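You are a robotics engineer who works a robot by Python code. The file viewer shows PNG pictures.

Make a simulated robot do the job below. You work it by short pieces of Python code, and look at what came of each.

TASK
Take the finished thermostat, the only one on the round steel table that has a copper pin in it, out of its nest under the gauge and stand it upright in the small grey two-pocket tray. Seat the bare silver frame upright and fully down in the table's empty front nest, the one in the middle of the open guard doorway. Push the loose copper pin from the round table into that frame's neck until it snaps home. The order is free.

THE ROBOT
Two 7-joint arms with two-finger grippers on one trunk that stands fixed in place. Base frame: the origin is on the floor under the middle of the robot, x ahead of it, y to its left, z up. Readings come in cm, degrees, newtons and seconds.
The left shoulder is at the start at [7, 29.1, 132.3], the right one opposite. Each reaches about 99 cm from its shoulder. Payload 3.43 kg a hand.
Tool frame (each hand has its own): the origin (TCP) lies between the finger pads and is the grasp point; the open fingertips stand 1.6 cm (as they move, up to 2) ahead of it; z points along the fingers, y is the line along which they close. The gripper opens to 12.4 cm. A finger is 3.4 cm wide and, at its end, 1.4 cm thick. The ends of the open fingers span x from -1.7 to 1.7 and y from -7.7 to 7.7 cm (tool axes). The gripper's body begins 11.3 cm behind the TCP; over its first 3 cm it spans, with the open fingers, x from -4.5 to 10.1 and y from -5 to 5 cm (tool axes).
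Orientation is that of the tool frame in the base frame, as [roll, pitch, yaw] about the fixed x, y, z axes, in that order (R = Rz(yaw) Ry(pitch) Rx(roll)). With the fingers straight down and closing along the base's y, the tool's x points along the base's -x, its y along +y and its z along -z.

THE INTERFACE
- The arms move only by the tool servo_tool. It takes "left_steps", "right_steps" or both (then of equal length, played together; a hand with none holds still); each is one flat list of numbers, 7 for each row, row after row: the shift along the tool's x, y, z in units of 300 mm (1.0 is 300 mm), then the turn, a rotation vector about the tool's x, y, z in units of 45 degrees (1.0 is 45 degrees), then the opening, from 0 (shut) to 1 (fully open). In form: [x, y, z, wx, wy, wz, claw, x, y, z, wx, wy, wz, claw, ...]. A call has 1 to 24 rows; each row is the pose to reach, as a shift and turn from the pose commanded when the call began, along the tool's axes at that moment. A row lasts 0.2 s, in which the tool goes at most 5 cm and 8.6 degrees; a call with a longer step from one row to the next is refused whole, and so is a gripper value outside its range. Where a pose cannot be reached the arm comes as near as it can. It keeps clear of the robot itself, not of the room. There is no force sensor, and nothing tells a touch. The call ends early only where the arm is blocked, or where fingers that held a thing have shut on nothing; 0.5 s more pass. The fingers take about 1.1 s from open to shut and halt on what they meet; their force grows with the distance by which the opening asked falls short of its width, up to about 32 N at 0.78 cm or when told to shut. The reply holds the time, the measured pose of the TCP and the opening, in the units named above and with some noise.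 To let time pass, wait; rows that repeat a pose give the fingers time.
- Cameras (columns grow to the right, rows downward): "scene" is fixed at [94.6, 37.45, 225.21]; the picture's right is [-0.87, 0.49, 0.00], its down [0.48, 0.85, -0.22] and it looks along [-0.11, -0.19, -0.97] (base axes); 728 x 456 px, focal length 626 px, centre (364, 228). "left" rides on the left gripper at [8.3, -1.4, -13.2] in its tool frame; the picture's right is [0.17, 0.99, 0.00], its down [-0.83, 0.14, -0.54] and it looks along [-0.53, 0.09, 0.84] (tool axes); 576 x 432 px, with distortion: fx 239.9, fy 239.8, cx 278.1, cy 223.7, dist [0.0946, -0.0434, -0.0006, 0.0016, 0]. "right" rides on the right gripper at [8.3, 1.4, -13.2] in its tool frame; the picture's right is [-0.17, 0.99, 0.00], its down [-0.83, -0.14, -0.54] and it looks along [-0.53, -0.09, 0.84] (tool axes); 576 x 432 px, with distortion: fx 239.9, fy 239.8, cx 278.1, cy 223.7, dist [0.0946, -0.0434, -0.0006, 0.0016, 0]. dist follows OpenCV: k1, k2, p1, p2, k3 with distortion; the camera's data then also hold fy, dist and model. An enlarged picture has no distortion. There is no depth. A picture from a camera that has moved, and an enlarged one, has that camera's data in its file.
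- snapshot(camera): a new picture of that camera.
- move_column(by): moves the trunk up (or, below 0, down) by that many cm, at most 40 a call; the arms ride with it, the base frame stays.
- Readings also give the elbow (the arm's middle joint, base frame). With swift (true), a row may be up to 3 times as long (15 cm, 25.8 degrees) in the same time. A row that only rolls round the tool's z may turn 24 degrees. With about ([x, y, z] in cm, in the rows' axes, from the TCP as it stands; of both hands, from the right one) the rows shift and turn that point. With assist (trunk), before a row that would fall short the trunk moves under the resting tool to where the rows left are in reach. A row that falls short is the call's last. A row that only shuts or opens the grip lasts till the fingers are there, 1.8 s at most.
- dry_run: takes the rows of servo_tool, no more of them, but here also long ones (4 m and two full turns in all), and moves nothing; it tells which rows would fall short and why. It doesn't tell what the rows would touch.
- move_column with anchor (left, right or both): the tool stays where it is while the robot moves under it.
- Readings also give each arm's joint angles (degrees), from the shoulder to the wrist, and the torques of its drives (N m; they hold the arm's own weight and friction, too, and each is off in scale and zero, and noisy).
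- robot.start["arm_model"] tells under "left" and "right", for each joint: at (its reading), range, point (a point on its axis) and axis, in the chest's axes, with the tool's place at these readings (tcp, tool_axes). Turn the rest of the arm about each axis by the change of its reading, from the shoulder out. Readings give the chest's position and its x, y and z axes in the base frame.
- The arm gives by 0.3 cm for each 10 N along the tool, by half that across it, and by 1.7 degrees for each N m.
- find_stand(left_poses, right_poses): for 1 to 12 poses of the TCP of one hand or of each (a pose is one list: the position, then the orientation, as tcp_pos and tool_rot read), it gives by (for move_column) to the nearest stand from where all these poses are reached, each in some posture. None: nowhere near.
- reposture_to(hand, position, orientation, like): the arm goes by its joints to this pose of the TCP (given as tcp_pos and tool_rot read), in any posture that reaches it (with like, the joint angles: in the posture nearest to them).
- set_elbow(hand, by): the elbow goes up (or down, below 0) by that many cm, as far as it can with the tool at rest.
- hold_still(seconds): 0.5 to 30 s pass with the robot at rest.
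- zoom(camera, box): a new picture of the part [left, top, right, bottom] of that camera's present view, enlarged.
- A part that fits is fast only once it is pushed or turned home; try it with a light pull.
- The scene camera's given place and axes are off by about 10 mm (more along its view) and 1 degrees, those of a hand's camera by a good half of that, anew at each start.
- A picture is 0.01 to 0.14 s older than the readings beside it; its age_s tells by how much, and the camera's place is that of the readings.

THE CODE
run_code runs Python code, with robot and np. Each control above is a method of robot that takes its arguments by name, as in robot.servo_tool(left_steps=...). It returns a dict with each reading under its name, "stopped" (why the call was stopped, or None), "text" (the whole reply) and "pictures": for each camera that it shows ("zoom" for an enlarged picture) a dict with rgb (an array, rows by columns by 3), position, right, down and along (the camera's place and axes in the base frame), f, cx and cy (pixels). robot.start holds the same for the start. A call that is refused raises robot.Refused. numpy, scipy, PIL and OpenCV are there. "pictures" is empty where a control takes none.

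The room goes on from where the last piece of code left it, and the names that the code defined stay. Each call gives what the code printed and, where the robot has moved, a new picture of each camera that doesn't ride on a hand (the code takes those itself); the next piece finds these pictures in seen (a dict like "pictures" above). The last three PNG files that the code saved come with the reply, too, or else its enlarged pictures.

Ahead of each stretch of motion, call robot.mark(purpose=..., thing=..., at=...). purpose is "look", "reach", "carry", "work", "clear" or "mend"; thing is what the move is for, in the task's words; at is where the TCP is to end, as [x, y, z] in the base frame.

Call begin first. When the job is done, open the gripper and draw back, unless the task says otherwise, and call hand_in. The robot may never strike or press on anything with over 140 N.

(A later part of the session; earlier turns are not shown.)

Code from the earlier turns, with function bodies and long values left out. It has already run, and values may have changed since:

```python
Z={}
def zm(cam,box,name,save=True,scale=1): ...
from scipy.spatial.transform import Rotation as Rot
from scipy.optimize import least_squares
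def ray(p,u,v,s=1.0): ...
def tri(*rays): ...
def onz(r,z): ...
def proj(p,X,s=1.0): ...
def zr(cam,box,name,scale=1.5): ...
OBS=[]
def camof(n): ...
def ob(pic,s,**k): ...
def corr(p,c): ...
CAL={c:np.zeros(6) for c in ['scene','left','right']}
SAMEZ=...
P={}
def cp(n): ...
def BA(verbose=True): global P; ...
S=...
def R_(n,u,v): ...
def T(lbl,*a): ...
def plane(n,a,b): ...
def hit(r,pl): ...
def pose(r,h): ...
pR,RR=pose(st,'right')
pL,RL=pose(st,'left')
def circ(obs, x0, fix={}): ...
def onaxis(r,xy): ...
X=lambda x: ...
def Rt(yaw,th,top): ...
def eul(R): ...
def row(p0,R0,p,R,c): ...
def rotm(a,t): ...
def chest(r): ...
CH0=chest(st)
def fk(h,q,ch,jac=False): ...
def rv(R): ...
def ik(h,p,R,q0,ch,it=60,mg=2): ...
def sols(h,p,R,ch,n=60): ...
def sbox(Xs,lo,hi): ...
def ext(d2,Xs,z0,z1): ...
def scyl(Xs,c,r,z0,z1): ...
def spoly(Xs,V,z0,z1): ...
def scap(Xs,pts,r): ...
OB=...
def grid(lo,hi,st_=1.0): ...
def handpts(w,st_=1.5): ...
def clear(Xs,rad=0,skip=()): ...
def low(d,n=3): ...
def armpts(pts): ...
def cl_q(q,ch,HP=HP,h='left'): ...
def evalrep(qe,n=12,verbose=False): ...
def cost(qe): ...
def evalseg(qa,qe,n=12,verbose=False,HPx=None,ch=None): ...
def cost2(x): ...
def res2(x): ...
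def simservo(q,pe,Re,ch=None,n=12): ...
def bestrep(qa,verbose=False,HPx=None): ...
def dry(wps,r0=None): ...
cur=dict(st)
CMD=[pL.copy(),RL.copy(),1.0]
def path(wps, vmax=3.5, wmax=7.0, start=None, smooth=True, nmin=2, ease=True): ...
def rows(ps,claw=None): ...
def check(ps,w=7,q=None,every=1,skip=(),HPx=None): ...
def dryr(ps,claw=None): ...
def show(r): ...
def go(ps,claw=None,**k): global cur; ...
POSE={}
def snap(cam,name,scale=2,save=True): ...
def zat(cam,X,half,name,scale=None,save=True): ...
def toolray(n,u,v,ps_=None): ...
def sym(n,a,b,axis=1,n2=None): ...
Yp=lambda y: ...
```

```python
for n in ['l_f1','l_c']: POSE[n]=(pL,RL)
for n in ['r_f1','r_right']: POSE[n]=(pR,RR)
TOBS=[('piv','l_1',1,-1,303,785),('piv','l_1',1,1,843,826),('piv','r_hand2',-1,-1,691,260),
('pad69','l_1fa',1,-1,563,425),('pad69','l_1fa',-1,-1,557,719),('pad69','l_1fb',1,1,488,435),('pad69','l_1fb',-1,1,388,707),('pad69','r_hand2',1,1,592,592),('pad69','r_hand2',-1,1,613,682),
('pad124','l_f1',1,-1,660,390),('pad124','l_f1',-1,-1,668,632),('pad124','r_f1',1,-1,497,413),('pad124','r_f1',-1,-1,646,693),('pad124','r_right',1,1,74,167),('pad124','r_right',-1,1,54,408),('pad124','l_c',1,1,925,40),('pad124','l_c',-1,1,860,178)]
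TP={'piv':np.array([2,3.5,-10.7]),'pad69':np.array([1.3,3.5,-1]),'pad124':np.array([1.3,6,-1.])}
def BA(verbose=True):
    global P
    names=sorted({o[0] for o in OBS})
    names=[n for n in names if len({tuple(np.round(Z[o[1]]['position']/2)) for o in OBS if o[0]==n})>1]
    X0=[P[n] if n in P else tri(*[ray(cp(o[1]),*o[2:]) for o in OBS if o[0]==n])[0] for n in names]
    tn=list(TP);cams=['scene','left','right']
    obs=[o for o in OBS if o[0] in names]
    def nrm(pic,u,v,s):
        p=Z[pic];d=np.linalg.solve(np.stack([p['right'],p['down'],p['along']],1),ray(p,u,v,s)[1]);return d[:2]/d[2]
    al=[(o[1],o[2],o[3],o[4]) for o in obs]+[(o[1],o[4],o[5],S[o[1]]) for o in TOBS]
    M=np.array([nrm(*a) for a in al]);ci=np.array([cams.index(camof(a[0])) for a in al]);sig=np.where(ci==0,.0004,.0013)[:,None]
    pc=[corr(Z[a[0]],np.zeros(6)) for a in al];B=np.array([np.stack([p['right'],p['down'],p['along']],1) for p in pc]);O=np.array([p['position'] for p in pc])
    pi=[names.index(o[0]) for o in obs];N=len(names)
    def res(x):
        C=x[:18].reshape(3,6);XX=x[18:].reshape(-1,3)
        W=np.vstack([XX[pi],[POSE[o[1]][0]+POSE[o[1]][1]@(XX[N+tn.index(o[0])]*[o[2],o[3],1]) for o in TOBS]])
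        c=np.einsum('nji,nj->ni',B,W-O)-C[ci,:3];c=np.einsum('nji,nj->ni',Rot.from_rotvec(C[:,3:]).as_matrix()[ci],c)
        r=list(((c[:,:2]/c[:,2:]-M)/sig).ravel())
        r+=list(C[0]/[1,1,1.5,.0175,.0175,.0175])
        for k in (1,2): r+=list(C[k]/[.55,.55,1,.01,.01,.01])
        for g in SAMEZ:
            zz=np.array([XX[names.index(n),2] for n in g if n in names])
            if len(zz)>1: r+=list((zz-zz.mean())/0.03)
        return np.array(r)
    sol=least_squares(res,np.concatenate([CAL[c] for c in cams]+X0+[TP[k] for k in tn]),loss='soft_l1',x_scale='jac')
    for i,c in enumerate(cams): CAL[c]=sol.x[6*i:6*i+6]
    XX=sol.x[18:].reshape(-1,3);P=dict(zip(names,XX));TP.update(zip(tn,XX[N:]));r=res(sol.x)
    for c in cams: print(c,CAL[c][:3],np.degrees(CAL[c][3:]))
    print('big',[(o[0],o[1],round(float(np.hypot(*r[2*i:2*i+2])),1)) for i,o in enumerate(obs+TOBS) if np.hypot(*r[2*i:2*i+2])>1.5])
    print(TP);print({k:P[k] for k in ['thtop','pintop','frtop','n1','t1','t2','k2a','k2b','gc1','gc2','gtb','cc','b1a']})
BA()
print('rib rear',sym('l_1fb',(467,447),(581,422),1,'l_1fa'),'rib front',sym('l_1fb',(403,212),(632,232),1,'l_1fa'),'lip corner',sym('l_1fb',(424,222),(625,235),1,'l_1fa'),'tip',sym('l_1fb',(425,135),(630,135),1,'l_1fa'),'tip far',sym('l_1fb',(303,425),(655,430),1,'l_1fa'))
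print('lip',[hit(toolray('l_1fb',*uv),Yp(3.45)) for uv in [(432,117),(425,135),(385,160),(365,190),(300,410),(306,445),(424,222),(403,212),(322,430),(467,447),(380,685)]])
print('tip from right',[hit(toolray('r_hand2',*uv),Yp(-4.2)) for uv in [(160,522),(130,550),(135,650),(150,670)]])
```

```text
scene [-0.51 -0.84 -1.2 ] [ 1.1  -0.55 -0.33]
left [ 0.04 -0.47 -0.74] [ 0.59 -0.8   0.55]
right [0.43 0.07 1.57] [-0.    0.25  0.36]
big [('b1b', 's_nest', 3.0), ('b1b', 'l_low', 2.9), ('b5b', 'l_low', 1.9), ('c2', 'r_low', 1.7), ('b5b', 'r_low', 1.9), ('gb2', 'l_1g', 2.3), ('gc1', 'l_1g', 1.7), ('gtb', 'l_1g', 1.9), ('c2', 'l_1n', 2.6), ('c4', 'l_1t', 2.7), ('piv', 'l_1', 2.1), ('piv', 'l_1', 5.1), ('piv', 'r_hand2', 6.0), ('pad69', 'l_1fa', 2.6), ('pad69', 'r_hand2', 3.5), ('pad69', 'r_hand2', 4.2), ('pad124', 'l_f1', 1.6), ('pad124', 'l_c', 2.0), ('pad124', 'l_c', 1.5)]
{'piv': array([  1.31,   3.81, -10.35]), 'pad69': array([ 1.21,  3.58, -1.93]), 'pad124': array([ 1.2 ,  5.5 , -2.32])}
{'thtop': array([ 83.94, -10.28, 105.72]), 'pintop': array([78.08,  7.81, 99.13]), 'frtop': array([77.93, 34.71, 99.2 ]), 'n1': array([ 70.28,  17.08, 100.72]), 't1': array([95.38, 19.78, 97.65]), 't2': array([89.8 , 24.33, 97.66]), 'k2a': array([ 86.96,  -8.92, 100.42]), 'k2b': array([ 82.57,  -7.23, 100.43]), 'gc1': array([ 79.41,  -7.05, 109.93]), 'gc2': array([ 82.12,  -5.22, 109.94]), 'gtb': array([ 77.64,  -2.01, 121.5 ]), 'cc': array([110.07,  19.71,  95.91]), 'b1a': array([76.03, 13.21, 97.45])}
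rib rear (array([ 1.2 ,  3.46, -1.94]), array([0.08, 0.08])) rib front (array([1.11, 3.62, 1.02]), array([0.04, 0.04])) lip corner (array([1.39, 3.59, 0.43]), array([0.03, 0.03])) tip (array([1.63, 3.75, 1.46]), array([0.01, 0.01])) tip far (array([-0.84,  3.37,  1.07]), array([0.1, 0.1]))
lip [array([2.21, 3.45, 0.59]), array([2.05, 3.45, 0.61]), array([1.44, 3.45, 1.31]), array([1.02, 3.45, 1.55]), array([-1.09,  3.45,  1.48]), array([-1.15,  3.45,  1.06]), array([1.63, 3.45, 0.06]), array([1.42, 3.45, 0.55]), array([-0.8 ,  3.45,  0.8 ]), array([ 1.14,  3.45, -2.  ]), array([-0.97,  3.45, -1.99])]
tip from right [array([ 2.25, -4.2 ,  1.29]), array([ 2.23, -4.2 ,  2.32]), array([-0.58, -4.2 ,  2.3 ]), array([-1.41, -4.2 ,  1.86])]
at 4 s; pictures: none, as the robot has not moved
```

```python
def handpts(w,st_=1.0):
    a=np.arcsin((w/2-3.5)/12.4);Rf=np.array([[1,0,0],[0,np.cos(a),np.sin(a)],[0,-np.sin(a),np.cos(a)]]);pv=np.array([0,3.7,-10.4])
    f=np.vstack([grid([-1.7,3.5,0],[1.7,4.9,2],st_),grid([-1.5,3.5,-8],[1.5,5.2,0],st_),grid([-1.7,3,-11.3],[1.7,5.5,-8],st_)]);f=(f-pv)@Rf.T+pv
    an=np.linspace(0,2*np.pi,16,endpoint=False);cy=np.array([[3.7*np.cos(t),3.7*np.sin(t),z] for t in an for z in(-16,-18,-20,-22)])
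    cam=np.array([[x,y,z] for y in(-3,-1.4,.2) for x,z in[(9.4,-12.5),(10.1,-14),(10.8,-15.5),(8,-17.5),(9.5,-18),(7,-13.5),(5,-15)]])
    return np.vstack([f,f*[1,-1,1],grid([-2.4,-5.2,-16],[2.4,5.2,-11.3],st_),grid([-4.5,-1.9,-15.5],[-2,1.9,-11.3],st_),cy,cam])
def cl_q(q,ch,HP,h='left'):
    tp,TR,pts=fk(h,q,ch);A=np.vstack([np.linspace(pts[i],pts[i+1],n) for i,n in [(2,8),(3,12),(4,4)]]);Xs=np.vstack([tp+HP@TR.T,A])+SH
    return clear(Xs,np.r_[np.zeros(len(HP)),np.full(len(A),5.5)])
SH=np.array([.2,.4,.15])
OB['pin']=(scyl,[78.3,8.4],.6,96,99.3);OB['frame']=(scyl,[78,35.2],2.5,96,99.3)
RA=Rt(-43,28,0);dA=np.array([np.cos(np.radians(-43)),np.sin(np.radians(-43)),0])
neck=np.array([84.0,-10.1,102.85]);gA=neck-RA@[0.2,0,0.7];print(gA)
pre=gA-7*dA+[0,0,.5]
ps=path([(pre,RA)]);q=check(ps,4.6,every=2);print(dryr(ps))
print('grip');q=check([(gA,RA)],4.6,q)
print('lift');q=check([(gA+[0,0,1.4],RA)],2.2,q)
for tg,yaw in [(P['t2'],10),(P['t1'],0)]:
    RT=Rt(yaw,28,0);gT=tg+[0,0,2.2]-RT@[0.2,0,0.7]
    pc=path([(gA-9*dA+[0,0,2],RA),([80,8,107],Rt(-20,28,0)),(gT+[0,0,4],RT),(gT,RT)],start=(gA+[0,0,1.4],RA),smooth=False);print('tray');check(pc,2.2,q)
```

```text
[ 83.62  -9.74 103.36]
0 [ 57.2  12.9 105.4] [ 45.  29. -21. 132. -57. -55.  76.] 0.0 el [ 21.  47. 101.] wr [ 39.  24. 117.] [('n1', 6.5), ('n1p', 7.5), ('handle', 8.4)]
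2 [ 62.2   8.7 105. ] [ 50.  22. -24. 121. -53. -53.  66.] 0.0 el [ 25.  42. 101.] wr [ 44.  21. 117.] [('n1', 4.0), ('cables', 5.0), ('n1p', 5.4)]
4 [ 67.2   4.5 104.7] [ 55.  16. -27. 109. -48. -50.  57.] 0.0 el [ 28.  39. 101.] wr [ 50.  17. 116.] [('cables', 2.8), ('jbox', 3.4), ('n1', 5.3)]
6 [ 72.2   0.3 104.3] [ 62.  11. -30.  96. -43. -46.  49.] 0.0 el [ 32.  35. 103.] wr [ 56.  14. 116.] [('jbox', 3.3), ('cables', 4.1), ('col', 5.5)]
8 [ 77.2  -3.9 103.9] [ 69.   6. -33.  80. -39. -39.  43.] 0.0 el [ 36.  31. 106.] wr [ 61.  11. 115.] [('col', 3.4), ('jbox', 4.3), ('gplate', 5.5)]
9 [ 78.5  -5.  103.9] [ 71.   5. -33.  76. -38. -37.  41.] 0.0 el [ 37.  30. 107.] wr [ 63.  10. 115.] [('col', 3.3), ('jbox', 4.5), ('gplate', 4.8)]
every row is in reach
grip
0 [ 83.6  -9.7 103.4] [ 79.  -3. -36.  56. -31. -30.  34.] 0.0 el [ 40.  25. 112.] wr [ 68.   5. 115.] [('gplate', 2.3), ('col', 2.3), ('gcyl', 2.8)]
lift
0 [ 83.6  -9.7 104.8] [ 80.  -3. -35.  57. -33. -32.  35.] 0.0 el [ 40.  25. 112.] wr [ 68.   5. 116.] [('gplate', 1.1), ('gblock', 1.6), ('gcyl', 1.9)]
tray
0 [ 82.4  -8.6 104.9] [ 78.  -1. -35.  62. -34. -34.  37.] 0.0 el [ 39.  27. 111.] wr [ 67.   6. 116.] [('gplate', 1.7), ('ghose', 1.9), ('gblock', 2.3)]
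1 [ 79.9  -6.3 105.1] [ 74.   2. -33.  72. -38. -37.  40.] 0.0 el [ 38.  29. 109.] wr [ 64.   8. 117.] [('gplate', 2.9), ('ghose', 3.0), ('col', 3.6)]
2 [ 77.4  -4.  105.3] [ 70.   6. -31.  80. -42. -40.  44.] 0.0 el [ 36.  31. 107.] wr [ 62.  11. 117.] [('jbox', 3.7), ('gplate', 3.9), ('col', 4.4)]
3 [ 77.7  -0.9 105.7] [ 68.   8. -31.  85. -39. -44.  46.] 0.0 el [ 35.  33. 106.] wr [ 61.  12. 117.] [('jbox', 3.0), ('cables', 4.0), ('gplate', 4.4)]
4 [ 78.6   2.4 106.2] [ 67.   9. -30.  88. -35. -49.  46.] 0.0 el [ 35.  34. 106.] wr [ 60.  14. 118.] [('jbox', 2.4), ('cables', 3.4), ('cross', 4.9)]
5 [ 79.4   5.6 106.7] [ 66.  11. -31.  90. -30. -53.  47.] 0.0 el [ 34.  35. 105.] wr [ 60.  15. 118.] [('jbox', 2.0), ('cables', 2.9), ('cross', 4.4)]
6 [ 80.4   8.8 106.9] [ 66.  12. -32.  91. -24. -56.  47.] 0.0 el [ 34.  36. 105.] wr [ 60.  16. 118.] [('jbox', 1.4), ('cables', 2.4), ('cross', 3.9)]
7 [ 82.1  11.7 106.4] [ 67.  14. -34.  89. -18. -57.  46.] 0.0 el [ 34.  37. 106.] wr [ 61.  17. 118.] [('jbox', 0.8), ('cables', 2.1), ('cross', 3.1)]
8 [ 83.8  14.6 105.9] [ 69.  15. -36.  86. -12. -58.  45.] 0.0 el [ 35.  37. 107.] wr [ 62.  18. 117.] [('jbox', 0.1), ('cables', 2.0), ('cross', 2.4)]
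9 [ 85.4  17.5 105.5] [ 70.  16. -39.  83.  -6. -58.  45.] 0.0 el [ 35.  38. 107.] wr [ 64.  18. 117.] [('jbox', -0.5), ('cross', 1.6), ('cables', 1.7)]
10 [ 87.1  20.4 105. ] [ 72.  16. -41.  79.  -1. -59.  45.] 0.0 el [ 36.  38. 108.] wr [ 65.  19. 116.] [('jbox', -1.2), ('cross', 0.7), ('bpost', 1.4)]
11 [ 88.7  23.3 104.5] [ 74.  16. -43.  74.   4. -59.  46.] 0.0 el [ 37.  38. 109.] wr [ 67.  20. 116.] [('jbox', -1.7), ('cross', -0.2), ('bpost', 0.5)]
12 [ 89.3  24.2 102.1] [ 74.  16. -45.  70.   7. -56.  46.] 0.0 el [ 37.  38. 109.] wr [ 68.  20. 114.] [('n1r', -0.8), ('jbox', -0.5), ('n1', -0.5)]
13 [ 89.3  24.2 100.4] [ 74.  16. -46.  69.   8. -54.  47.] 0.0 el [ 37.  37. 109.] wr [ 68.  20. 112.] [('n1', -2.1), ('n1r', -0.8), ('jbox', 0.5)]
tray
0 [ 82.4  -8.6 104.9] [ 78.  -1. -35.  62. -34. -34.  37.] 0.0 el [ 39.  27. 111.] wr [ 67.   6. 116.] [('gplate', 1.7), ('ghose', 1.9), ('gblock', 2.3)]
1 [ 79.9  -6.3 105.1] [ 74.   2. -33.  72. -38. -37.  40.] 0.0 el [ 38.  29. 109.] wr [ 64.   8. 117.] [('gplate', 2.9), ('ghose', 3.0), ('col', 3.6)]
2 [ 77.4  -4.  105.3] [ 70.   6. -31.  80. -42. -40.  44.] 0.0 el [ 36.  31. 107.] wr [ 62.  11. 117.] [('jbox', 3.7), ('gplate', 3.9), ('col', 4.4)]
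3 [ 77.7  -0.8 105.8] [ 68.   8. -31.  85. -39. -44.  46.] 0.0 el [ 35.  33. 106.] wr [ 61.  12. 117.] [('jbox', 2.9), ('cables', 4.0), ('gplate', 4.4)]
4 [ 78.6   2.4 106.2] [ 67.   9. -30.  88. -35. -49.  46.] 0.0 el [ 35.  34. 106.] wr [ 60.  14. 118.] [('jbox', 2.4), ('cables', 3.4), ('cross', 4.8)]
5 [ 79.4   5.7 106.7] [ 66.  11. -31.  90. -30. -53.  47.] 0.0 el [ 34.  35. 105.] wr [ 60.  15. 118.] [('jbox', 2.0), ('cables', 2.9), ('cross', 4.4)]
6 [ 80.8   8.6 106.9] [ 67.  12. -32.  90. -25. -55.  46.] 0.0 el [ 34.  36. 106.] wr [ 60.  16. 118.] [('jbox', 1.3), ('cables', 2.3), ('cross', 3.8)]
7 [ 83.4  10.7 106.4] [ 69.  13. -33.  85. -20. -54.  45.] 0.0 el [ 35.  36. 107.] wr [ 63.  16. 118.] [('jbox', 0.4), ('cables', 1.9), ('cross', 2.8)]
8 [ 86.1  12.8 105.9] [ 71.  13. -34.  80. -16. -53.  44.] 0.0 el [ 36.  36. 108.] wr [ 65.  17. 117.] [('jbox', -0.5), ('cables', 1.6), ('cross', 1.7)]
9 [ 88.7  14.9 105.4] [ 74.  12. -36.  73. -12. -51.  43.] 0.0 el [ 37.  35. 109.] wr [ 67.  18. 117.] [('jbox', -1.2), ('cross', 0.9), ('cables', 1.3)]
10 [ 91.4  17.  105. ] [ 77.  11. -37.  66.  -9. -48.  42.] 0.0 el [ 39.  35. 110.] wr [ 70.  19. 116.] [('jbox', -1.8), ('cross', 0.2), ('bpost', 0.8)]
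11 [ 94.   19.1 104.5] [ 80.  10. -38.  58.  -5. -45.  42.] 0.0 el [ 40.  34. 112.] wr [ 72.  20. 116.] [('jbox', -2.3), ('cross', -0.1), ('bpost', 0.3)]
12 [ 94.9  19.8 102.1] [ 80.   8. -39.  52.  -3. -41.  42.] 0.0 el [ 40.  33. 112.] wr [ 73.  20. 114.] [('jbox', -1.5), ('cross', 0.1), ('bpost', 0.5)]
13 [ 94.9  19.8 100.4] [ 80.   8. -40.  50.  -2. -39.  42.] 0.0 el [ 40.  32. 112.] wr [ 73.  20. 112.] [('jbox', -0.7), ('n1', 0.2), ('cross', 0.5)]
at 4 s; pictures: scene
```

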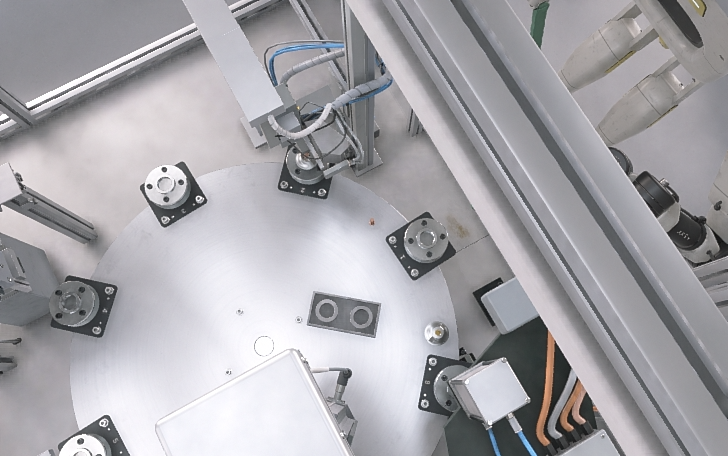

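```python
def swivel(q,dz,ch=None):
    ch=ch or chest(cur);q=np.array(q,float);p,R,pts=fk('left',q,ch);zt=pts[3][2]+dz;last=None
    for _ in range(200):
        tp,TR,pts,J,ax=fk('left',q,ch,True);n=np.linalg.svd(J)[2][-1]
        g=(np.cross(ax[:3],pts[3]-pts[:3]).T@n[:3])[2];n=n*np.sign(g*dz)
        if (pts[3][2]-zt)*np.sign(dz)>=0 or (last is not None and n@last<0):break
        last=n;q,e=ik('left',p,R,q+n,ch)
    return q
for dz in [-3,-4,-5,-7]:
    qq=swivel(cur['left_joint angles'],dz);print(dz,qq.round(),fk('left',qq,CH0)[2][3])
qq=swivel(cur['left_joint angles'],-7)
q=check(path([(pre,RA),(gA,RA)],smooth=False),4.6,qq,every=4)
for tg,yaw in [(P['t1'],8),(P['t1'],16),(P['t1'],24),(P['t2'],45)]:
    RT=Rt(yaw,28,0);gT=tg+[0,0,2.2]-RT@[0.2,0,0.7]
    pc=path([(gA-7*dA+[0,0,2],RA),([83,7,106],Rt(-15,28,0)),(gT+[0,0,3],RT),(gT,RT)],start=(gA+[0,0,1.4],RA),smooth=False);print('tray',yaw);check(pc,2.2,q,every=4)
```

```text
-3 [ 41.  22. -11. 135. -70. -56.  77.] [19.91 42.8  98.43]
-4 [ 40.  17.  -7. 135. -75. -56.  77.] [19.68 40.23 97.42]
-5 [ 39.  11.  -1. 134. -83. -57.  76.] [19.58 36.55 96.42]
-7 [ 39.   8.   1. 134. -86. -57.  76.] [19.6  34.8  96.11]
0 [ 57.3  12.9 105.4] [ 40.   6.   1. 132. -83. -58.  71.] 0.0 el [20. 33. 96.] wr [ 39.  24. 117.] [('n1', 6.5), ('n1p', 7.5), ('n1r', 8.4)]
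4 [ 67.4   4.4 104.7] [ 47.  -4.  -5. 108. -59. -59.  37.] 0.0 el [25. 26. 98.] wr [ 50.  17. 116.] [('jbox', 4.4), ('cables', 4.8), ('n1', 5.3)]
8 [ 77.5  -4.1 103.9] [ 62.  -7. -12.  79. -41. -49.  21.] 0.0 el [ 32.  24. 104.] wr [ 62.  10. 115.] [('col', 3.4), ('gplate', 5.3), ('n1p', 5.5)]
11 [ 83.6  -9.7 103.4] [ 73. -11. -17.  56. -30. -39.  13.] 0.0 el [ 37.  21. 109.] wr [ 68.   5. 115.] [('gplate', 2.3), ('col', 2.3), ('gcyl', 2.8)]
tray 8
0 [ 82.4  -8.6 104.9] [ 71. -11. -15.  63. -34. -43.  16.] 0.0 el [ 36.  21. 108.] wr [ 67.   6. 116.] [('gplate', 1.7), ('ghose', 1.9), ('gblock', 2.3)]
4 [ 81.3   2.4 105.8] [ 62.  -4. -18.  83. -21. -55.  20.] 0.0 el [ 33.  26. 103.] wr [ 62.  12. 117.] [('ghose', 4.7), ('n1', 4.9), ('gplate', 5.2)]
8 [ 88.7  13.1 104.7] [ 69.   2. -28.  72.   6. -53.  20.] 0.0 el [ 36.  29. 106.] wr [ 67.  15. 116.] [('n1r', 1.7), ('n1', 2.0), ('n1p', 5.1)]
12 [ 94.9  19.7 100.4] [ 78.  -1. -30.  46.  15. -41.  24.] 0.0 el [ 40.  27. 111.] wr [ 73.  17. 112.] [('n1', 0.2), ('n1p', 0.9), ('table', 2.1)]
tray 16
0 [ 82.4  -8.6 104.9] [ 71. -11. -15.  63. -34. -43.  16.] 0.0 el [ 36.  21. 108.] wr [ 67.   6. 116.] [('gplate', 1.7), ('ghose', 1.9), ('gblock', 2.3)]
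4 [ 81.3   2.4 105.7] [ 62.  -4. -18.  83. -21. -55.  20.] 0.0 el [ 33.  26. 103.] wr [ 62.  12. 117.] [('ghose', 4.7), ('n1', 4.9), ('gplate', 5.2)]
8 [ 88.7  13.1 104.7] [ 70.   2. -33.  70.  13. -55.  21.] 0.0 el [ 36.  29. 107.] wr [ 67.  13. 116.] [('n1', 2.1), ('n1r', 2.3), ('n1p', 5.1)]
12 [ 94.9  19.6 100.4] [ 82.  -4. -36.  37.  24. -43.  29.] 0.0 el [ 41.  24. 114.] wr [ 74.  14. 112.] [('n1p', 0.9), ('n1', 1.2), ('table', 2.1)]
tray 24
0 [ 82.4  -8.6 104.9] [ 71. -11. -15.  62. -33. -43.  16.] 0.0 el [ 36.  21. 108.] wr [ 67.   6. 116.] [('gplate', 1.7), ('ghose', 1.9), ('gblock', 2.2)]
4 [ 81.1   1.9 105.7] [ 62.  -4. -18.  83. -22. -55.  20.] 0.0 el [ 33.  26. 103.] wr [ 62.  12. 117.] [('ghose', 4.6), ('gplate', 4.8), ('n1', 5.0)]
8 [ 87.5  11.8 105. ] [ 70.   2. -35.  73.  15. -57.  21.] 0.0 el [ 36.  28. 107.] wr [ 66.  12. 116.] [('n1', 2.5), ('n1r', 3.4), ('n1p', 5.4)]
12 [ 94.9  19.6 102. ] [ 89. -10. -41.  24.  29. -44.  36.] 0.0 el [ 42.  21. 118.] wr [ 75.  11. 114.] [('pin', 1.1), ('n1p', 2.6), ('table', 3.7)]
13 [ 94.9  19.6 100.4] [ 90. -11. -42.  18.  27. -41.  39.] 0.0 el [ 42.  20. 118.] wr [ 75.  11. 112.] [('pin', 0.9), ('n1p', 1.0), ('table', 2.1)]
tray 45
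0 [ 82.4  -8.6 104.9] [ 71. -11. -15.  62. -34. -43.  16.] 0.0 el [ 36.  21. 108.] wr [ 67.   6. 116.] [('gplate', 1.7), ('ghose', 1.9), ('gblock', 2.2)]
4 [ 81.1   2.  105.7] [ 62.  -4. -18.  83. -22. -55.  20.] 0.0 el [ 33.  26. 103.] wr [ 62.  12. 117.] [('ghose', 4.6), ('gplate', 4.9), ('n1', 5.0)]
8 [ 84.6  11.3 105.3] [ 68.   4. -39.  80.  20. -61.  21.] 0.0 el [ 35.  30. 106.] wr [ 63.  11. 117.] [('n1', 2.9), ('n1r', 4.1), ('n1p', 5.7)]
12 [ 87.5  19.  104.1] [ 80.  -0. -55.  56.  47. -67.  28.] 0.0 el [ 40.  27. 112.] wr [ 68.   9. 116.] [('n1', 2.2), ('pin', 3.6), ('n1r', 4.0)]
16 [ 89.4  24.  100.4] [ 92. -13. -56.  13.  35. -60.  54.] 0.0 el [ 42.  18. 119.] wr [ 74.   9. 112.] [('pin', 0.0), ('n1p', 0.9), ('table', 2.1)]
at 4 s; pictures: none, as the robot has not moved
```

```python
robot.mark(purpose='reach',thing='finished thermostat',at=[float(v) for v in pre])
ps=path([(pre,RA)],vmax=3.2)
r=go(ps,0.38)
snap('left','l_2');snap('right','r_2')
zat('left',neck,75,'l_2th')
print({k:tuple(int(a) for a in proj(cp('l_2th'),P[k],2)[0]) for k in ['thtop','k2a','k2b','k2d','b2a']})
```

```text
stopped None t 7.2 pos [78.54, -5.15, 103.97] rot [179.7, 61.8, 136.7] w 4.72 
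 q [71.2, 4.5, -33.2, 75.6, -38.3, -37.4, 41.1] el [36.46, 30.26, 107.3] tq [25.7, -4.27, 5.59, 9.43, 1.51, 0.98, 0.49] 
 chest [5.32, 0.05, 133.06] [0.9048, 0.0, -0.4259] right [42.96, -5.01, 129.01]
 err [ 0.04 -0.18  0.11] [ 0.24  0.05 -0.04]
{'thtop': (533, 652), 'k2a': (805, 280), 'k2b': (724, 240), 'k2d': (335, 198), 'b2a': (1161, 1)}
at 7 s; pictures: scene, l_2.png, r_2.png, l_2th.png
```

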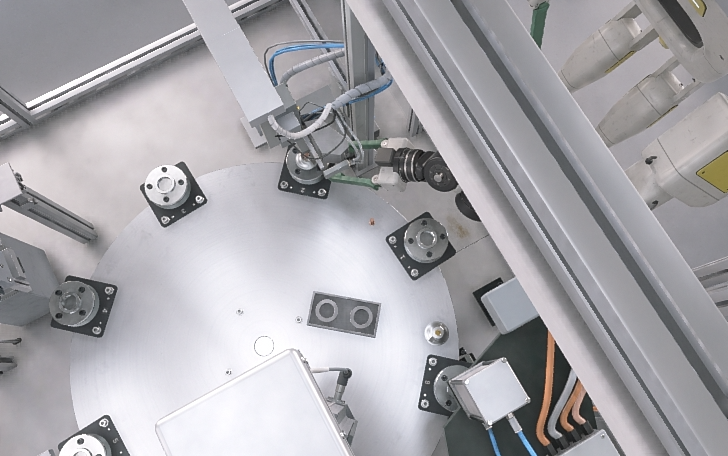

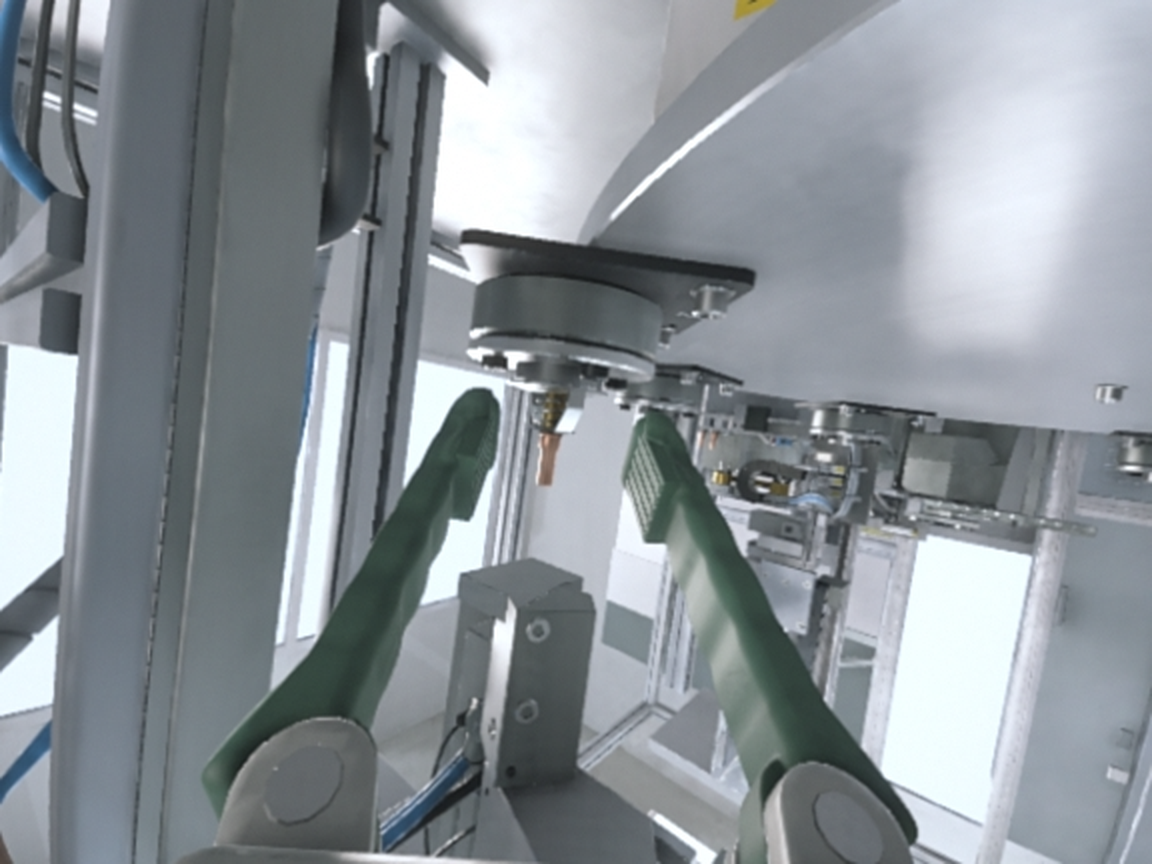

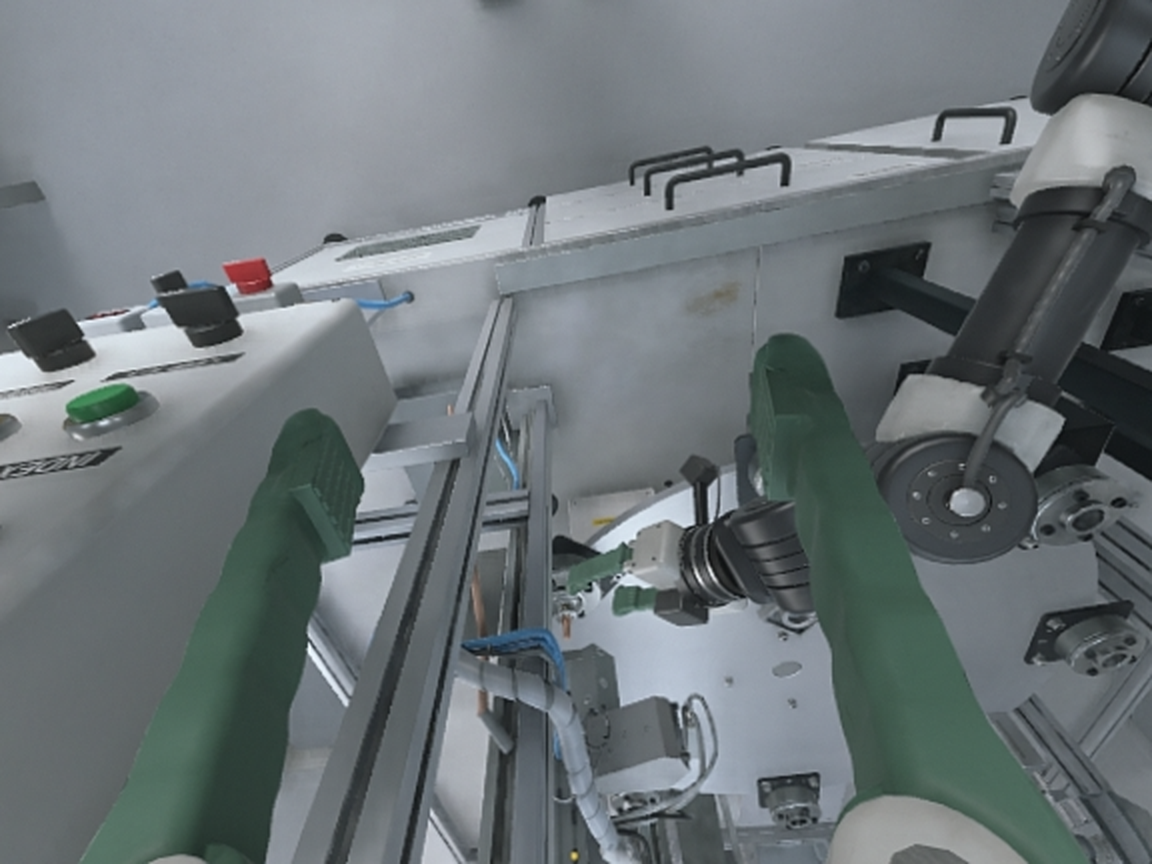

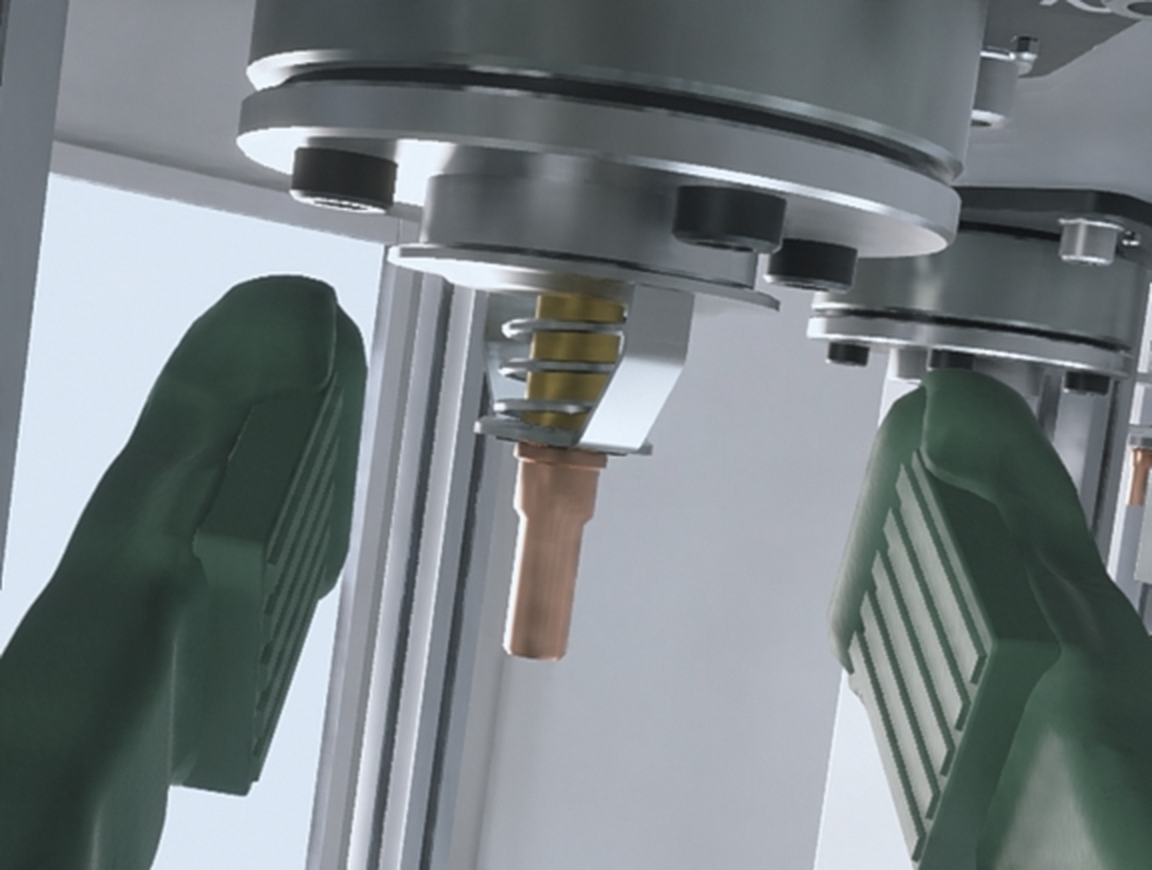

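```python
zat('scene',[75,-2,106],65,'s_2');zat('right',[75,-2,106],52,'r_2h')
for n in ['s_2','r_2h']:
    p,R=POSE[n];print(n,[(sx,sy,proj(cp(n),p+R@(TP['piv']*[sx,sy,1]),S[n])[0].round()) for sx in(-1,) for sy in(1,-1)])
zat('left',[82,-7,110],70,'l_2g')
```

```text
s_2 [(-1, 1, array([704., 506.])), (-1, -1, array([787., 188.]))]
r_2h [(-1, 1, array([927., 576.])), (-1, -1, array([577., 407.]))]
at 7 s; pictures: s_2.png, r_2h.png, l_2g.png
```

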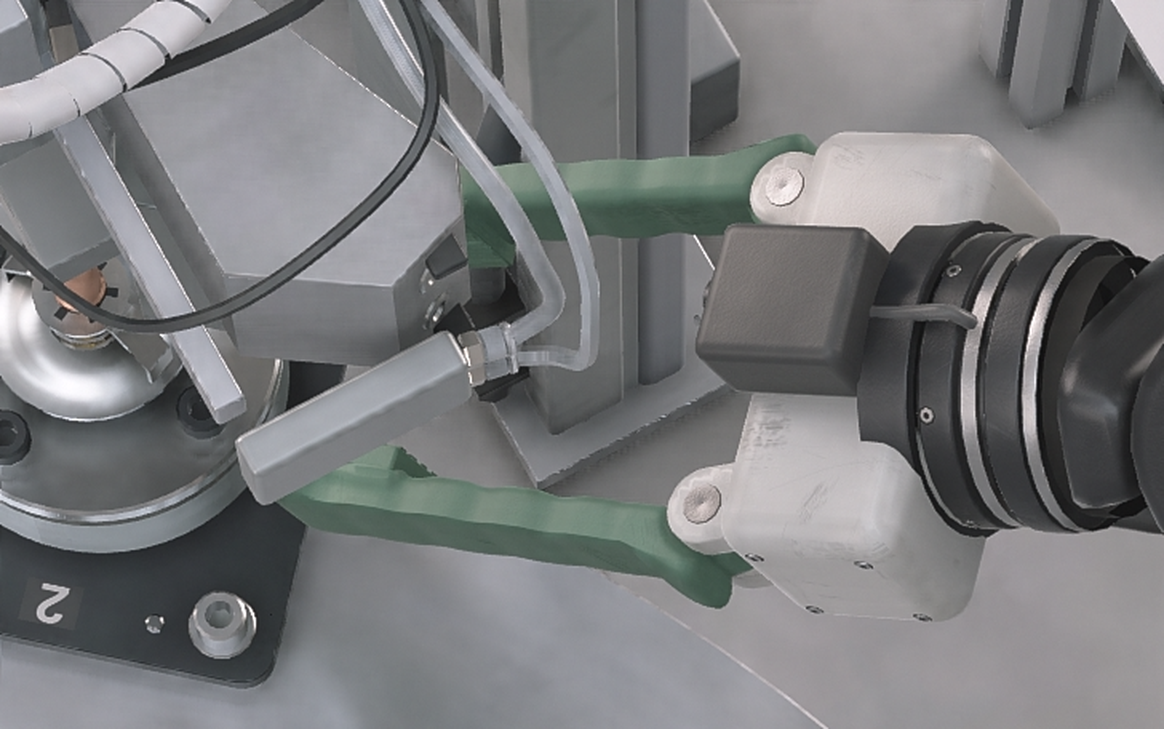

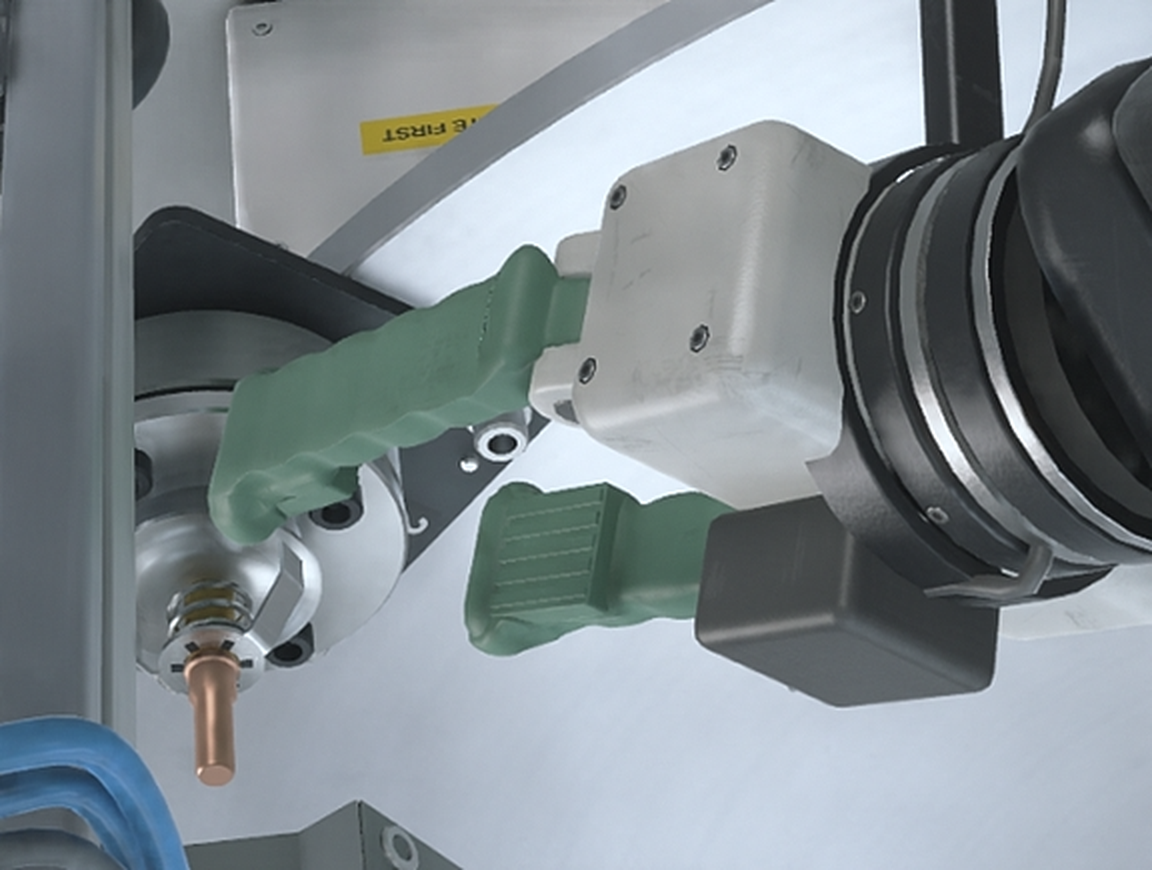

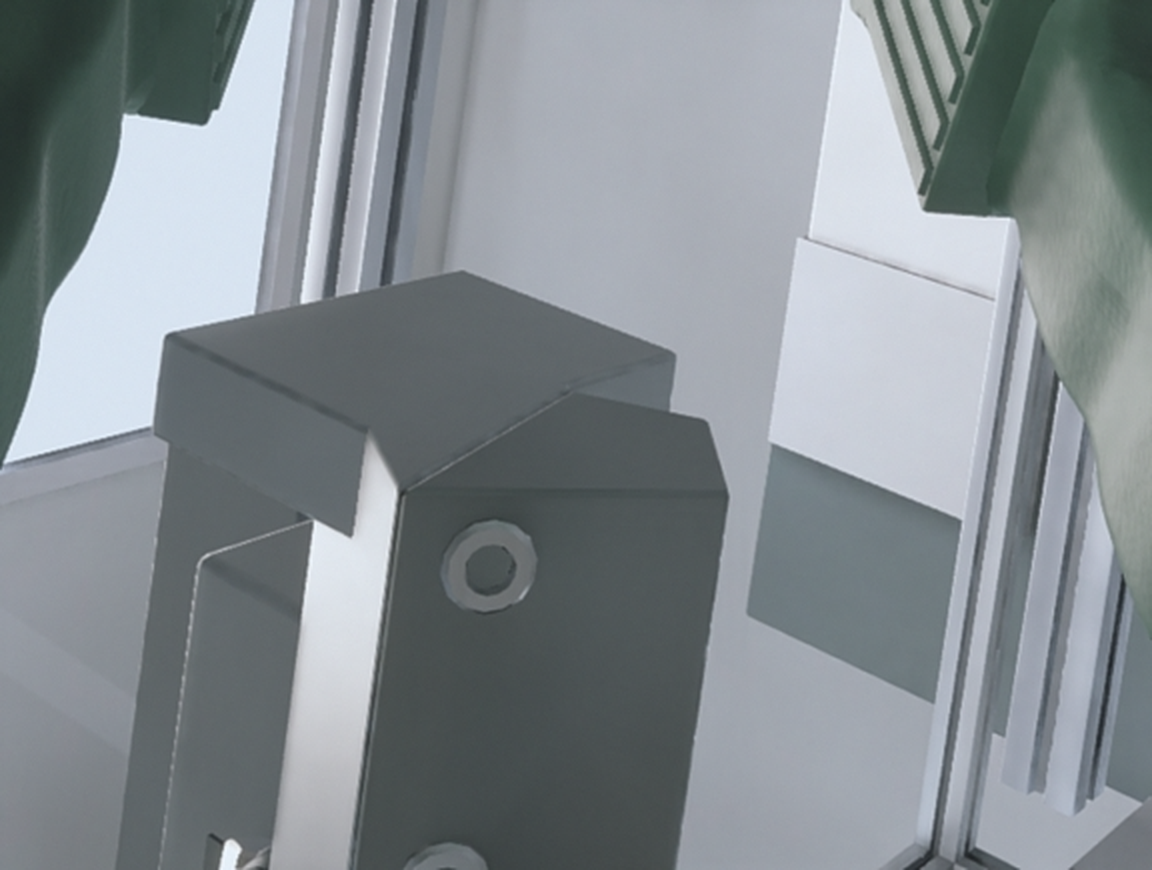

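```python
TOBS[:]=[o for o in TOBS if not(o[0]=='piv' and o[1]=='r_hand2')]
TOBS+=[('pivb','r_hand2',-1,-1,691,260),('pivb','s_2',-1,1,702,503),('pivb','s_2',-1,-1,784,185),
('scf','r_2h',1,-1,617,196),('scf','r_2h',-1,-1,587,370),('scr','r_2h',1,-1,727,157),('scr','r_2h',-1,-1,700,338),
('scf','r_hand',1,-1,443,419),('scf','r_hand',-1,-1,464,490),('scr','r_hand',1,-1,538,331),('scr','r_hand',-1,-1,567,404),
('scf','s_2',-1,1,754,557),('scf','s_2',1,1,815,610),('scr','s_2',-1,1,864,565),('scr','s_2',1,1,923,617),
('pad47','l_2th',1,-1,263,541),('pad47','l_2th',-1,-1,248,795),('pad47','l_2th',1,1,991,643),('pad47','l_2g',-1,1,923,210),('pad47','r_2h',1,1,606,484),('pad47','r_2h',-1,1,587,609)]
TP.update(pivb=TP['piv'].copy(),scf=np.array([1.5,5.1,-12.4]),scr=np.array([1.5,5.1,-15.1]),pad47=np.array([1.2,2.7,-2]))
ob('l_2th',2,thtop=(535,658),k2a=(808,285),k2b=(726,246),k2d=(341,204),b2b=(982,118),b3a=(1085,262))
ob('l_2g',2,gb=(490,568),gc1=(402,491),gc2=(727,495))
BA()
ax=P['thtop']
print('flange',onaxis(R_('l_2th',584,281),ax),'plate',onaxis(R_('l_2th',563,441),ax),'top',onaxis(R_('l_2th',535,658),ax),'disc',onaxis(R_('l_2th',597,188),ax))
print('gauge underside',[onz(R_('l_2g',*uv),P['gc1'][2]) for uv in [(168,335),(463,271),(675,353),(368,428)]])
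print('flange fit',circ([('l_th2',[(350,262),(430,242),(560,265),(690,325),(780,410),(808,490)]),('r_th2',[(370,315),(490,293),(600,325),(660,385)]),('s_g',[(303,440),(330,497),(390,523),(450,510)])],[84,-9.6,101,2.4]))
print('tip',[hit(toolray('r_2h',*uv),Yp(2.45)) for uv in [(490,500),(510,484),(465,600),(475,645),(508,505),(493,612)]])
```

```text
scene [-0.11 -1.24 -0.96] [ 0.93 -0.69 -0.34]
left [ 0.01 -0.5  -0.73] [ 0.53 -0.75  0.58]
right [0.42 0.06 1.6 ] [-0.04  0.28  0.32]
big [('b1b', 's_nest', 3.2), ('pintop', 'l_th', 1.6), ('b1b', 'l_low', 2.2), ('c2', 'r_low', 1.9), ('b5b', 'r_low', 1.7), ('gc1', 'r_g', 1.5), ('gc2', 'r_g', 1.6), ('gb2', 'l_1g', 2.3), ('gs2', 'l_1g', 1.6), ('gtb', 'l_1g', 2.0), ('yel', 'l_1g', 1.6), ('c2', 'l_1n', 2.3), ('c4', 'l_1t', 2.2), ('b2b', 'l_2th', 3.7), ('b3a', 'l_2th', 1.6), ('piv', 'l_1', 1.9), ('piv', 'l_1', 3.4), ('pad69', 'l_1fa', 1.8), ('pad69', 'r_hand2', 3.5), ('pad69', 'r_hand2', 4.3), ('pad124', 'l_f1', 2.4), ('pad124', 'r_right', 1.6), ('pad124', 'r_right', 1.6), ('pad47', 'l_2th', 2.5), ('pad47', 'l_2th', 1.6), ('pad47', 'r_2h', 1.5), ('pad47', 'r_2h', 2.6)]
{'piv': array([  1.11,   3.93, -10.24]), 'pad69': array([ 1.21,  3.58, -1.92]), 'pad124': array([ 1.2 ,  5.5 , -2.31]), 'pivb': array([  1.51,   3.79, -10.51]), 'scf': array([  1.5 ,   4.95, -12.17]), 'scr': array([  1.5 ,   4.95, -14.88]), 'pad47': array([ 1.24,  2.83, -1.88])}
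{'thtop': array([ 83.87, -10.21, 105.77]), 'pintop': array([78.02,  7.84, 99.16]), 'frtop': array([77.84, 34.68, 99.24]), 'n1': array([ 70.21,  17.08, 100.74]), 't1': array([95.27, 19.81, 97.72]), 't2': array([89.7 , 24.34, 97.74]), 'k2a': array([ 86.88,  -8.83, 100.48]), 'k2b': array([ 82.53,  -7.18, 100.48]), 'gc1': array([ 79.38,  -7.06, 109.92]), 'gc2': array([ 82.12,  -5.21, 109.94]), 'gtb': array([ 77.52,  -1.97, 121.52]), 'cc': array([109.93,  19.74,  96.01]), 'b1a': array([75.97, 13.23, 97.52])}
flange [ 83.86 -10.23 100.92] plate [ 83.86 -10.22 102.97] top [ 83.87 -10.22 105.78] disc [ 83.86 -10.22  99.74]
gauge underside [array([ 80.16, -11.42, 109.92]), array([ 85.06, -11.4 , 109.92]), array([ 85.07,  -7.99, 109.92]), array([ 80.2 ,  -8.33, 109.92])]
flange fit (array([ 83.8 , -10.18, 101.03,   2.46]), 0.058)
tip [array([1.18, 2.45, 1.4 ]), array([1.44, 2.45, 0.77]), array([-0.94,  2.45,  1.6 ]), array([-1.94,  2.45,  0.92]), array([0.97, 2.45, 0.69]), array([-1.3 ,  2.45,  0.5 ])]
at 7 s; pictures: none, as the robot has not moved
```

```python
def sync():
    p,R=pose(cur,'left');CMD[0],CMD[1]=p,R
sync()
SH=np.array([.3,.5,.1])
neck=np.array([83.86,-10.22,102.95]);CT=np.array([0.3,0,0.7]);gA=neck-RA@CT;print(gA)
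for dz in [-1,-1.5,-1.8,-2,-4]:
    qq=swivel(cur['left_joint angles'],dz);print('dz',dz,qq.round(),fk('left',qq,CH0)[2][3])
    q=check([(gA,RA)],4.6,qq)
    RT=Rt(15,28,0);gT=P['t1']+[0,0,2.2]-RT@CT
    q=check(path([(gA-7*dA+[0,0,2],RA),([83,7,106],Rt(-15,28,0)),(gT+[0,0,3],RT)],start=(gA,RA),smooth=False),2.2,q,every=100)
    RB=Rt(35,40,0);gB=P['frtop']-RB@CT
    q=check(path([([82,24,106],Rt(25,35,0)),(gB+[0,0,4],RB)],start=(gT,RT),smooth=False),4.6,q,every=100)
```

```text
[ 83.51  -9.89 103.54]
dz -1 [ 69.   2. -28.  75. -39. -40.  36.] [ 35.83  28.71 106.38]
0 [ 83.5  -9.9 103.5] [ 77.  -5. -31.  56. -32. -33.  29.] 0.0 el [ 39.  24. 111.] wr [ 68.   5. 115.] [('gplate', 2.1), ('col', 2.2), ('gcyl', 2.7)]
0 [ 82.4  -8.8 104. ] [ 75.  -4. -30.  61. -34. -35.  31.] 0.0 el [ 38.  25. 110.] wr [ 67.   6. 115.] [('gplate', 2.3), ('col', 2.5), ('ghose', 2.6)]
12 [ 94.8  19.7 103.5] [ 84.   2. -45.  45.  16. -51.  41.] 0.0 el [ 41.  28. 114.] wr [ 74.  14. 115.] [('n1', 2.4), ('jbox', 2.9), ('cables', 3.7)]
0 [ 93.4  20.2 101.1] [ 81.   3. -46.  48.  18. -52.  41.] 0.0 el [ 40.  29. 113.] wr [ 73.  14. 113.] [('n1', 0.9), ('n1p', 1.8), ('n1r', 2.1)]
8 [ 77.6  34.5 103.9] [ 73.  24. -49.  89.  35. -92.  37.] 0.0 el [ 35.  43. 110.] wr [ 62.  24. 120.] [('jbox', -2.1), ('cables', 0.2), ('cross', 0.3)]
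dz -1.5 [ 68.  -0. -25.  75. -40. -42.  33.] [ 35.35  27.7  105.89]
0 [ 83.5  -9.9 103.5] [ 76.  -6. -28.  56. -32. -34.  26.] 0.0 el [ 39.  23. 111.] wr [ 68.   5. 115.] [('gplate', 2.1), ('col', 2.2), ('gcyl', 2.7)]
0 [ 82.4  -8.8 104. ] [ 74.  -5. -27.  61. -34. -37.  28.] 0.0 el [ 38.  24. 109.] wr [ 67.   6. 115.] [('gplate', 2.3), ('col', 2.5), ('ghose', 2.6)]
12 [ 94.8  19.7 103.5] [ 84.   1. -43.  45.  17. -50.  38.] 0.0 el [ 41.  27. 114.] wr [ 74.  14. 115.] [('n1', 2.4), ('jbox', 3.3), ('pin', 4.0)]
0 [ 93.4  20.2 101.1] [ 81.   2. -44.  47.  19. -51.  38.] 0.0 el [ 40.  28. 112.] wr [ 73.  14. 113.] [('n1', 0.9), ('n1p', 1.8), ('n1r', 2.1)]
8 [ 77.6  34.5 103.9] [ 73.  24. -50.  88.  39. -92.  34.] 0.0 el [ 35.  43. 110.] wr [ 62.  24. 120.] [('jbox', -1.9), ('cross', 0.5), ('cables', 0.6)]
dz -1.8 [ 67.  -2. -22.  75. -40. -43.  30.] [ 34.97  26.87 105.54]
0 [ 83.5  -9.9 103.5] [ 76.  -7. -25.  56. -31. -35.  24.] 0.0 el [ 38.  23. 110.] wr [ 68.   5. 115.] [('gplate', 2.1), ('col', 2.2), ('gcyl', 2.7)]
0 [ 82.4  -8.8 104. ] [ 74.  -6. -25.  61. -33. -38.  25.] 0.0 el [ 38.  24. 109.] wr [ 67.   6. 115.] [('gplate', 2.3), ('col', 2.5), ('ghose', 2.6)]
12 [ 94.8  19.7 103.5] [ 83.   0. -42.  45.  18. -50.  36.] 0.0 el [ 41.  27. 114.] wr [ 74.  14. 115.] [('n1', 2.4), ('jbox', 3.6), ('pin', 4.0)]
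0 [ 93.4  20.2 101.1] [ 80.   1. -43.  47.  21. -51.  36.] 0.0 el [ 40.  28. 112.] wr [ 73.  14. 113.] [('n1', 0.9), ('n1p', 1.8), ('n1r', 2.1)]
8 [ 77.6  34.5 103.9] [ 74.  24. -51.  88.  43. -92.  31.] 0.0 el [ 36.  42. 110.] wr [ 62.  24. 120.] [('jbox', -1.6), ('cross', 0.6), ('cables', 0.8)]
dz -2 [ 67.  -2. -21.  75. -40. -43.  29.] [ 34.78  26.45 105.39]
0 [ 83.5  -9.9 103.5] [ 75.  -8. -24.  56. -31. -36.  22.] 0.0 el [ 38.  23. 110.] wr [ 68.   5. 115.] [('gplate', 2.1), ('col', 2.2), ('gcyl', 2.7)]
0 [ 82.4  -8.8 104. ] [ 73.  -7. -24.  61. -33. -38.  24.] 0.0 el [ 37.  23. 109.] wr [ 67.   6. 115.] [('gplate', 2.3), ('col', 2.5), ('ghose', 2.6)]
12 [ 94.8  19.7 103.5] [ 83.  -0. -41.  45.  19. -49.  35.] 0.0 el [ 41.  27. 114.] wr [ 74.  14. 115.] [('n1', 2.4), ('jbox', 3.8), ('pin', 4.0)]
0 [ 93.4  20.2 101.1] [ 80.   1. -42.  47.  21. -50.  35.] 0.0 el [ 40.  27. 112.] wr [ 73.  14. 113.] [('n1', 0.9), ('n1p', 1.8), ('n1r', 2.1)]
8 [ 77.6  34.5 103.9] [ 74.  24. -52.  87.  45. -92.  29.] 0.0 el [ 36.  42. 110.] wr [ 62.  24. 120.] [('jbox', -1.5), ('cross', 0.7), ('cables', 1.0)]
dz -4 [ 62. -14.  -4.  76. -38. -53.   8.] [ 31.99  19.63 104.24]
0 [ 83.5  -9.9 103.5] [ 71. -16.  -8.  57. -28. -43.   3.] 0.0 el [ 36.  18. 109.] wr [ 68.   5. 115.] [('gplate', 2.1), ('col', 2.2), ('gcyl', 2.7)]
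0 [ 82.4  -8.8 104. ] [ 69. -15.  -7.  62. -30. -46.   4.] 0.0 el [ 35.  18. 108.] wr [ 67.   6. 115.] [('gplate', 2.3), ('col', 2.5), ('ghose', 2.6)]
12 [ 94.8  19.7 103.5] [ 81.  -6. -28.  43.  27. -44.  17.] 0.0 el [ 40.  24. 113.] wr [ 74.  14. 115.] [('n1', 2.4), ('pin', 4.0), ('n1p', 4.1)]
0 [ 93.4  20.2 101.1] [ 78.  -5. -29.  45.  29. -45.  17.] 0.0 el [ 39.  24. 111.] wr [ 73.  14. 113.] [('n1', 0.9), ('n1p', 1.8), ('n1r', 2.1)]
8 [ 77.6  34.5 103.9] [ 77.  19. -56.  80.  78. -91.  -1.] 0.0 el [ 38.  39. 111.] wr [ 62.  24. 120.] [('jbox', 0.4), ('frame', 2.2), ('cables', 2.2)]
at 7 s; pictures: none, as the robot has not moved
```

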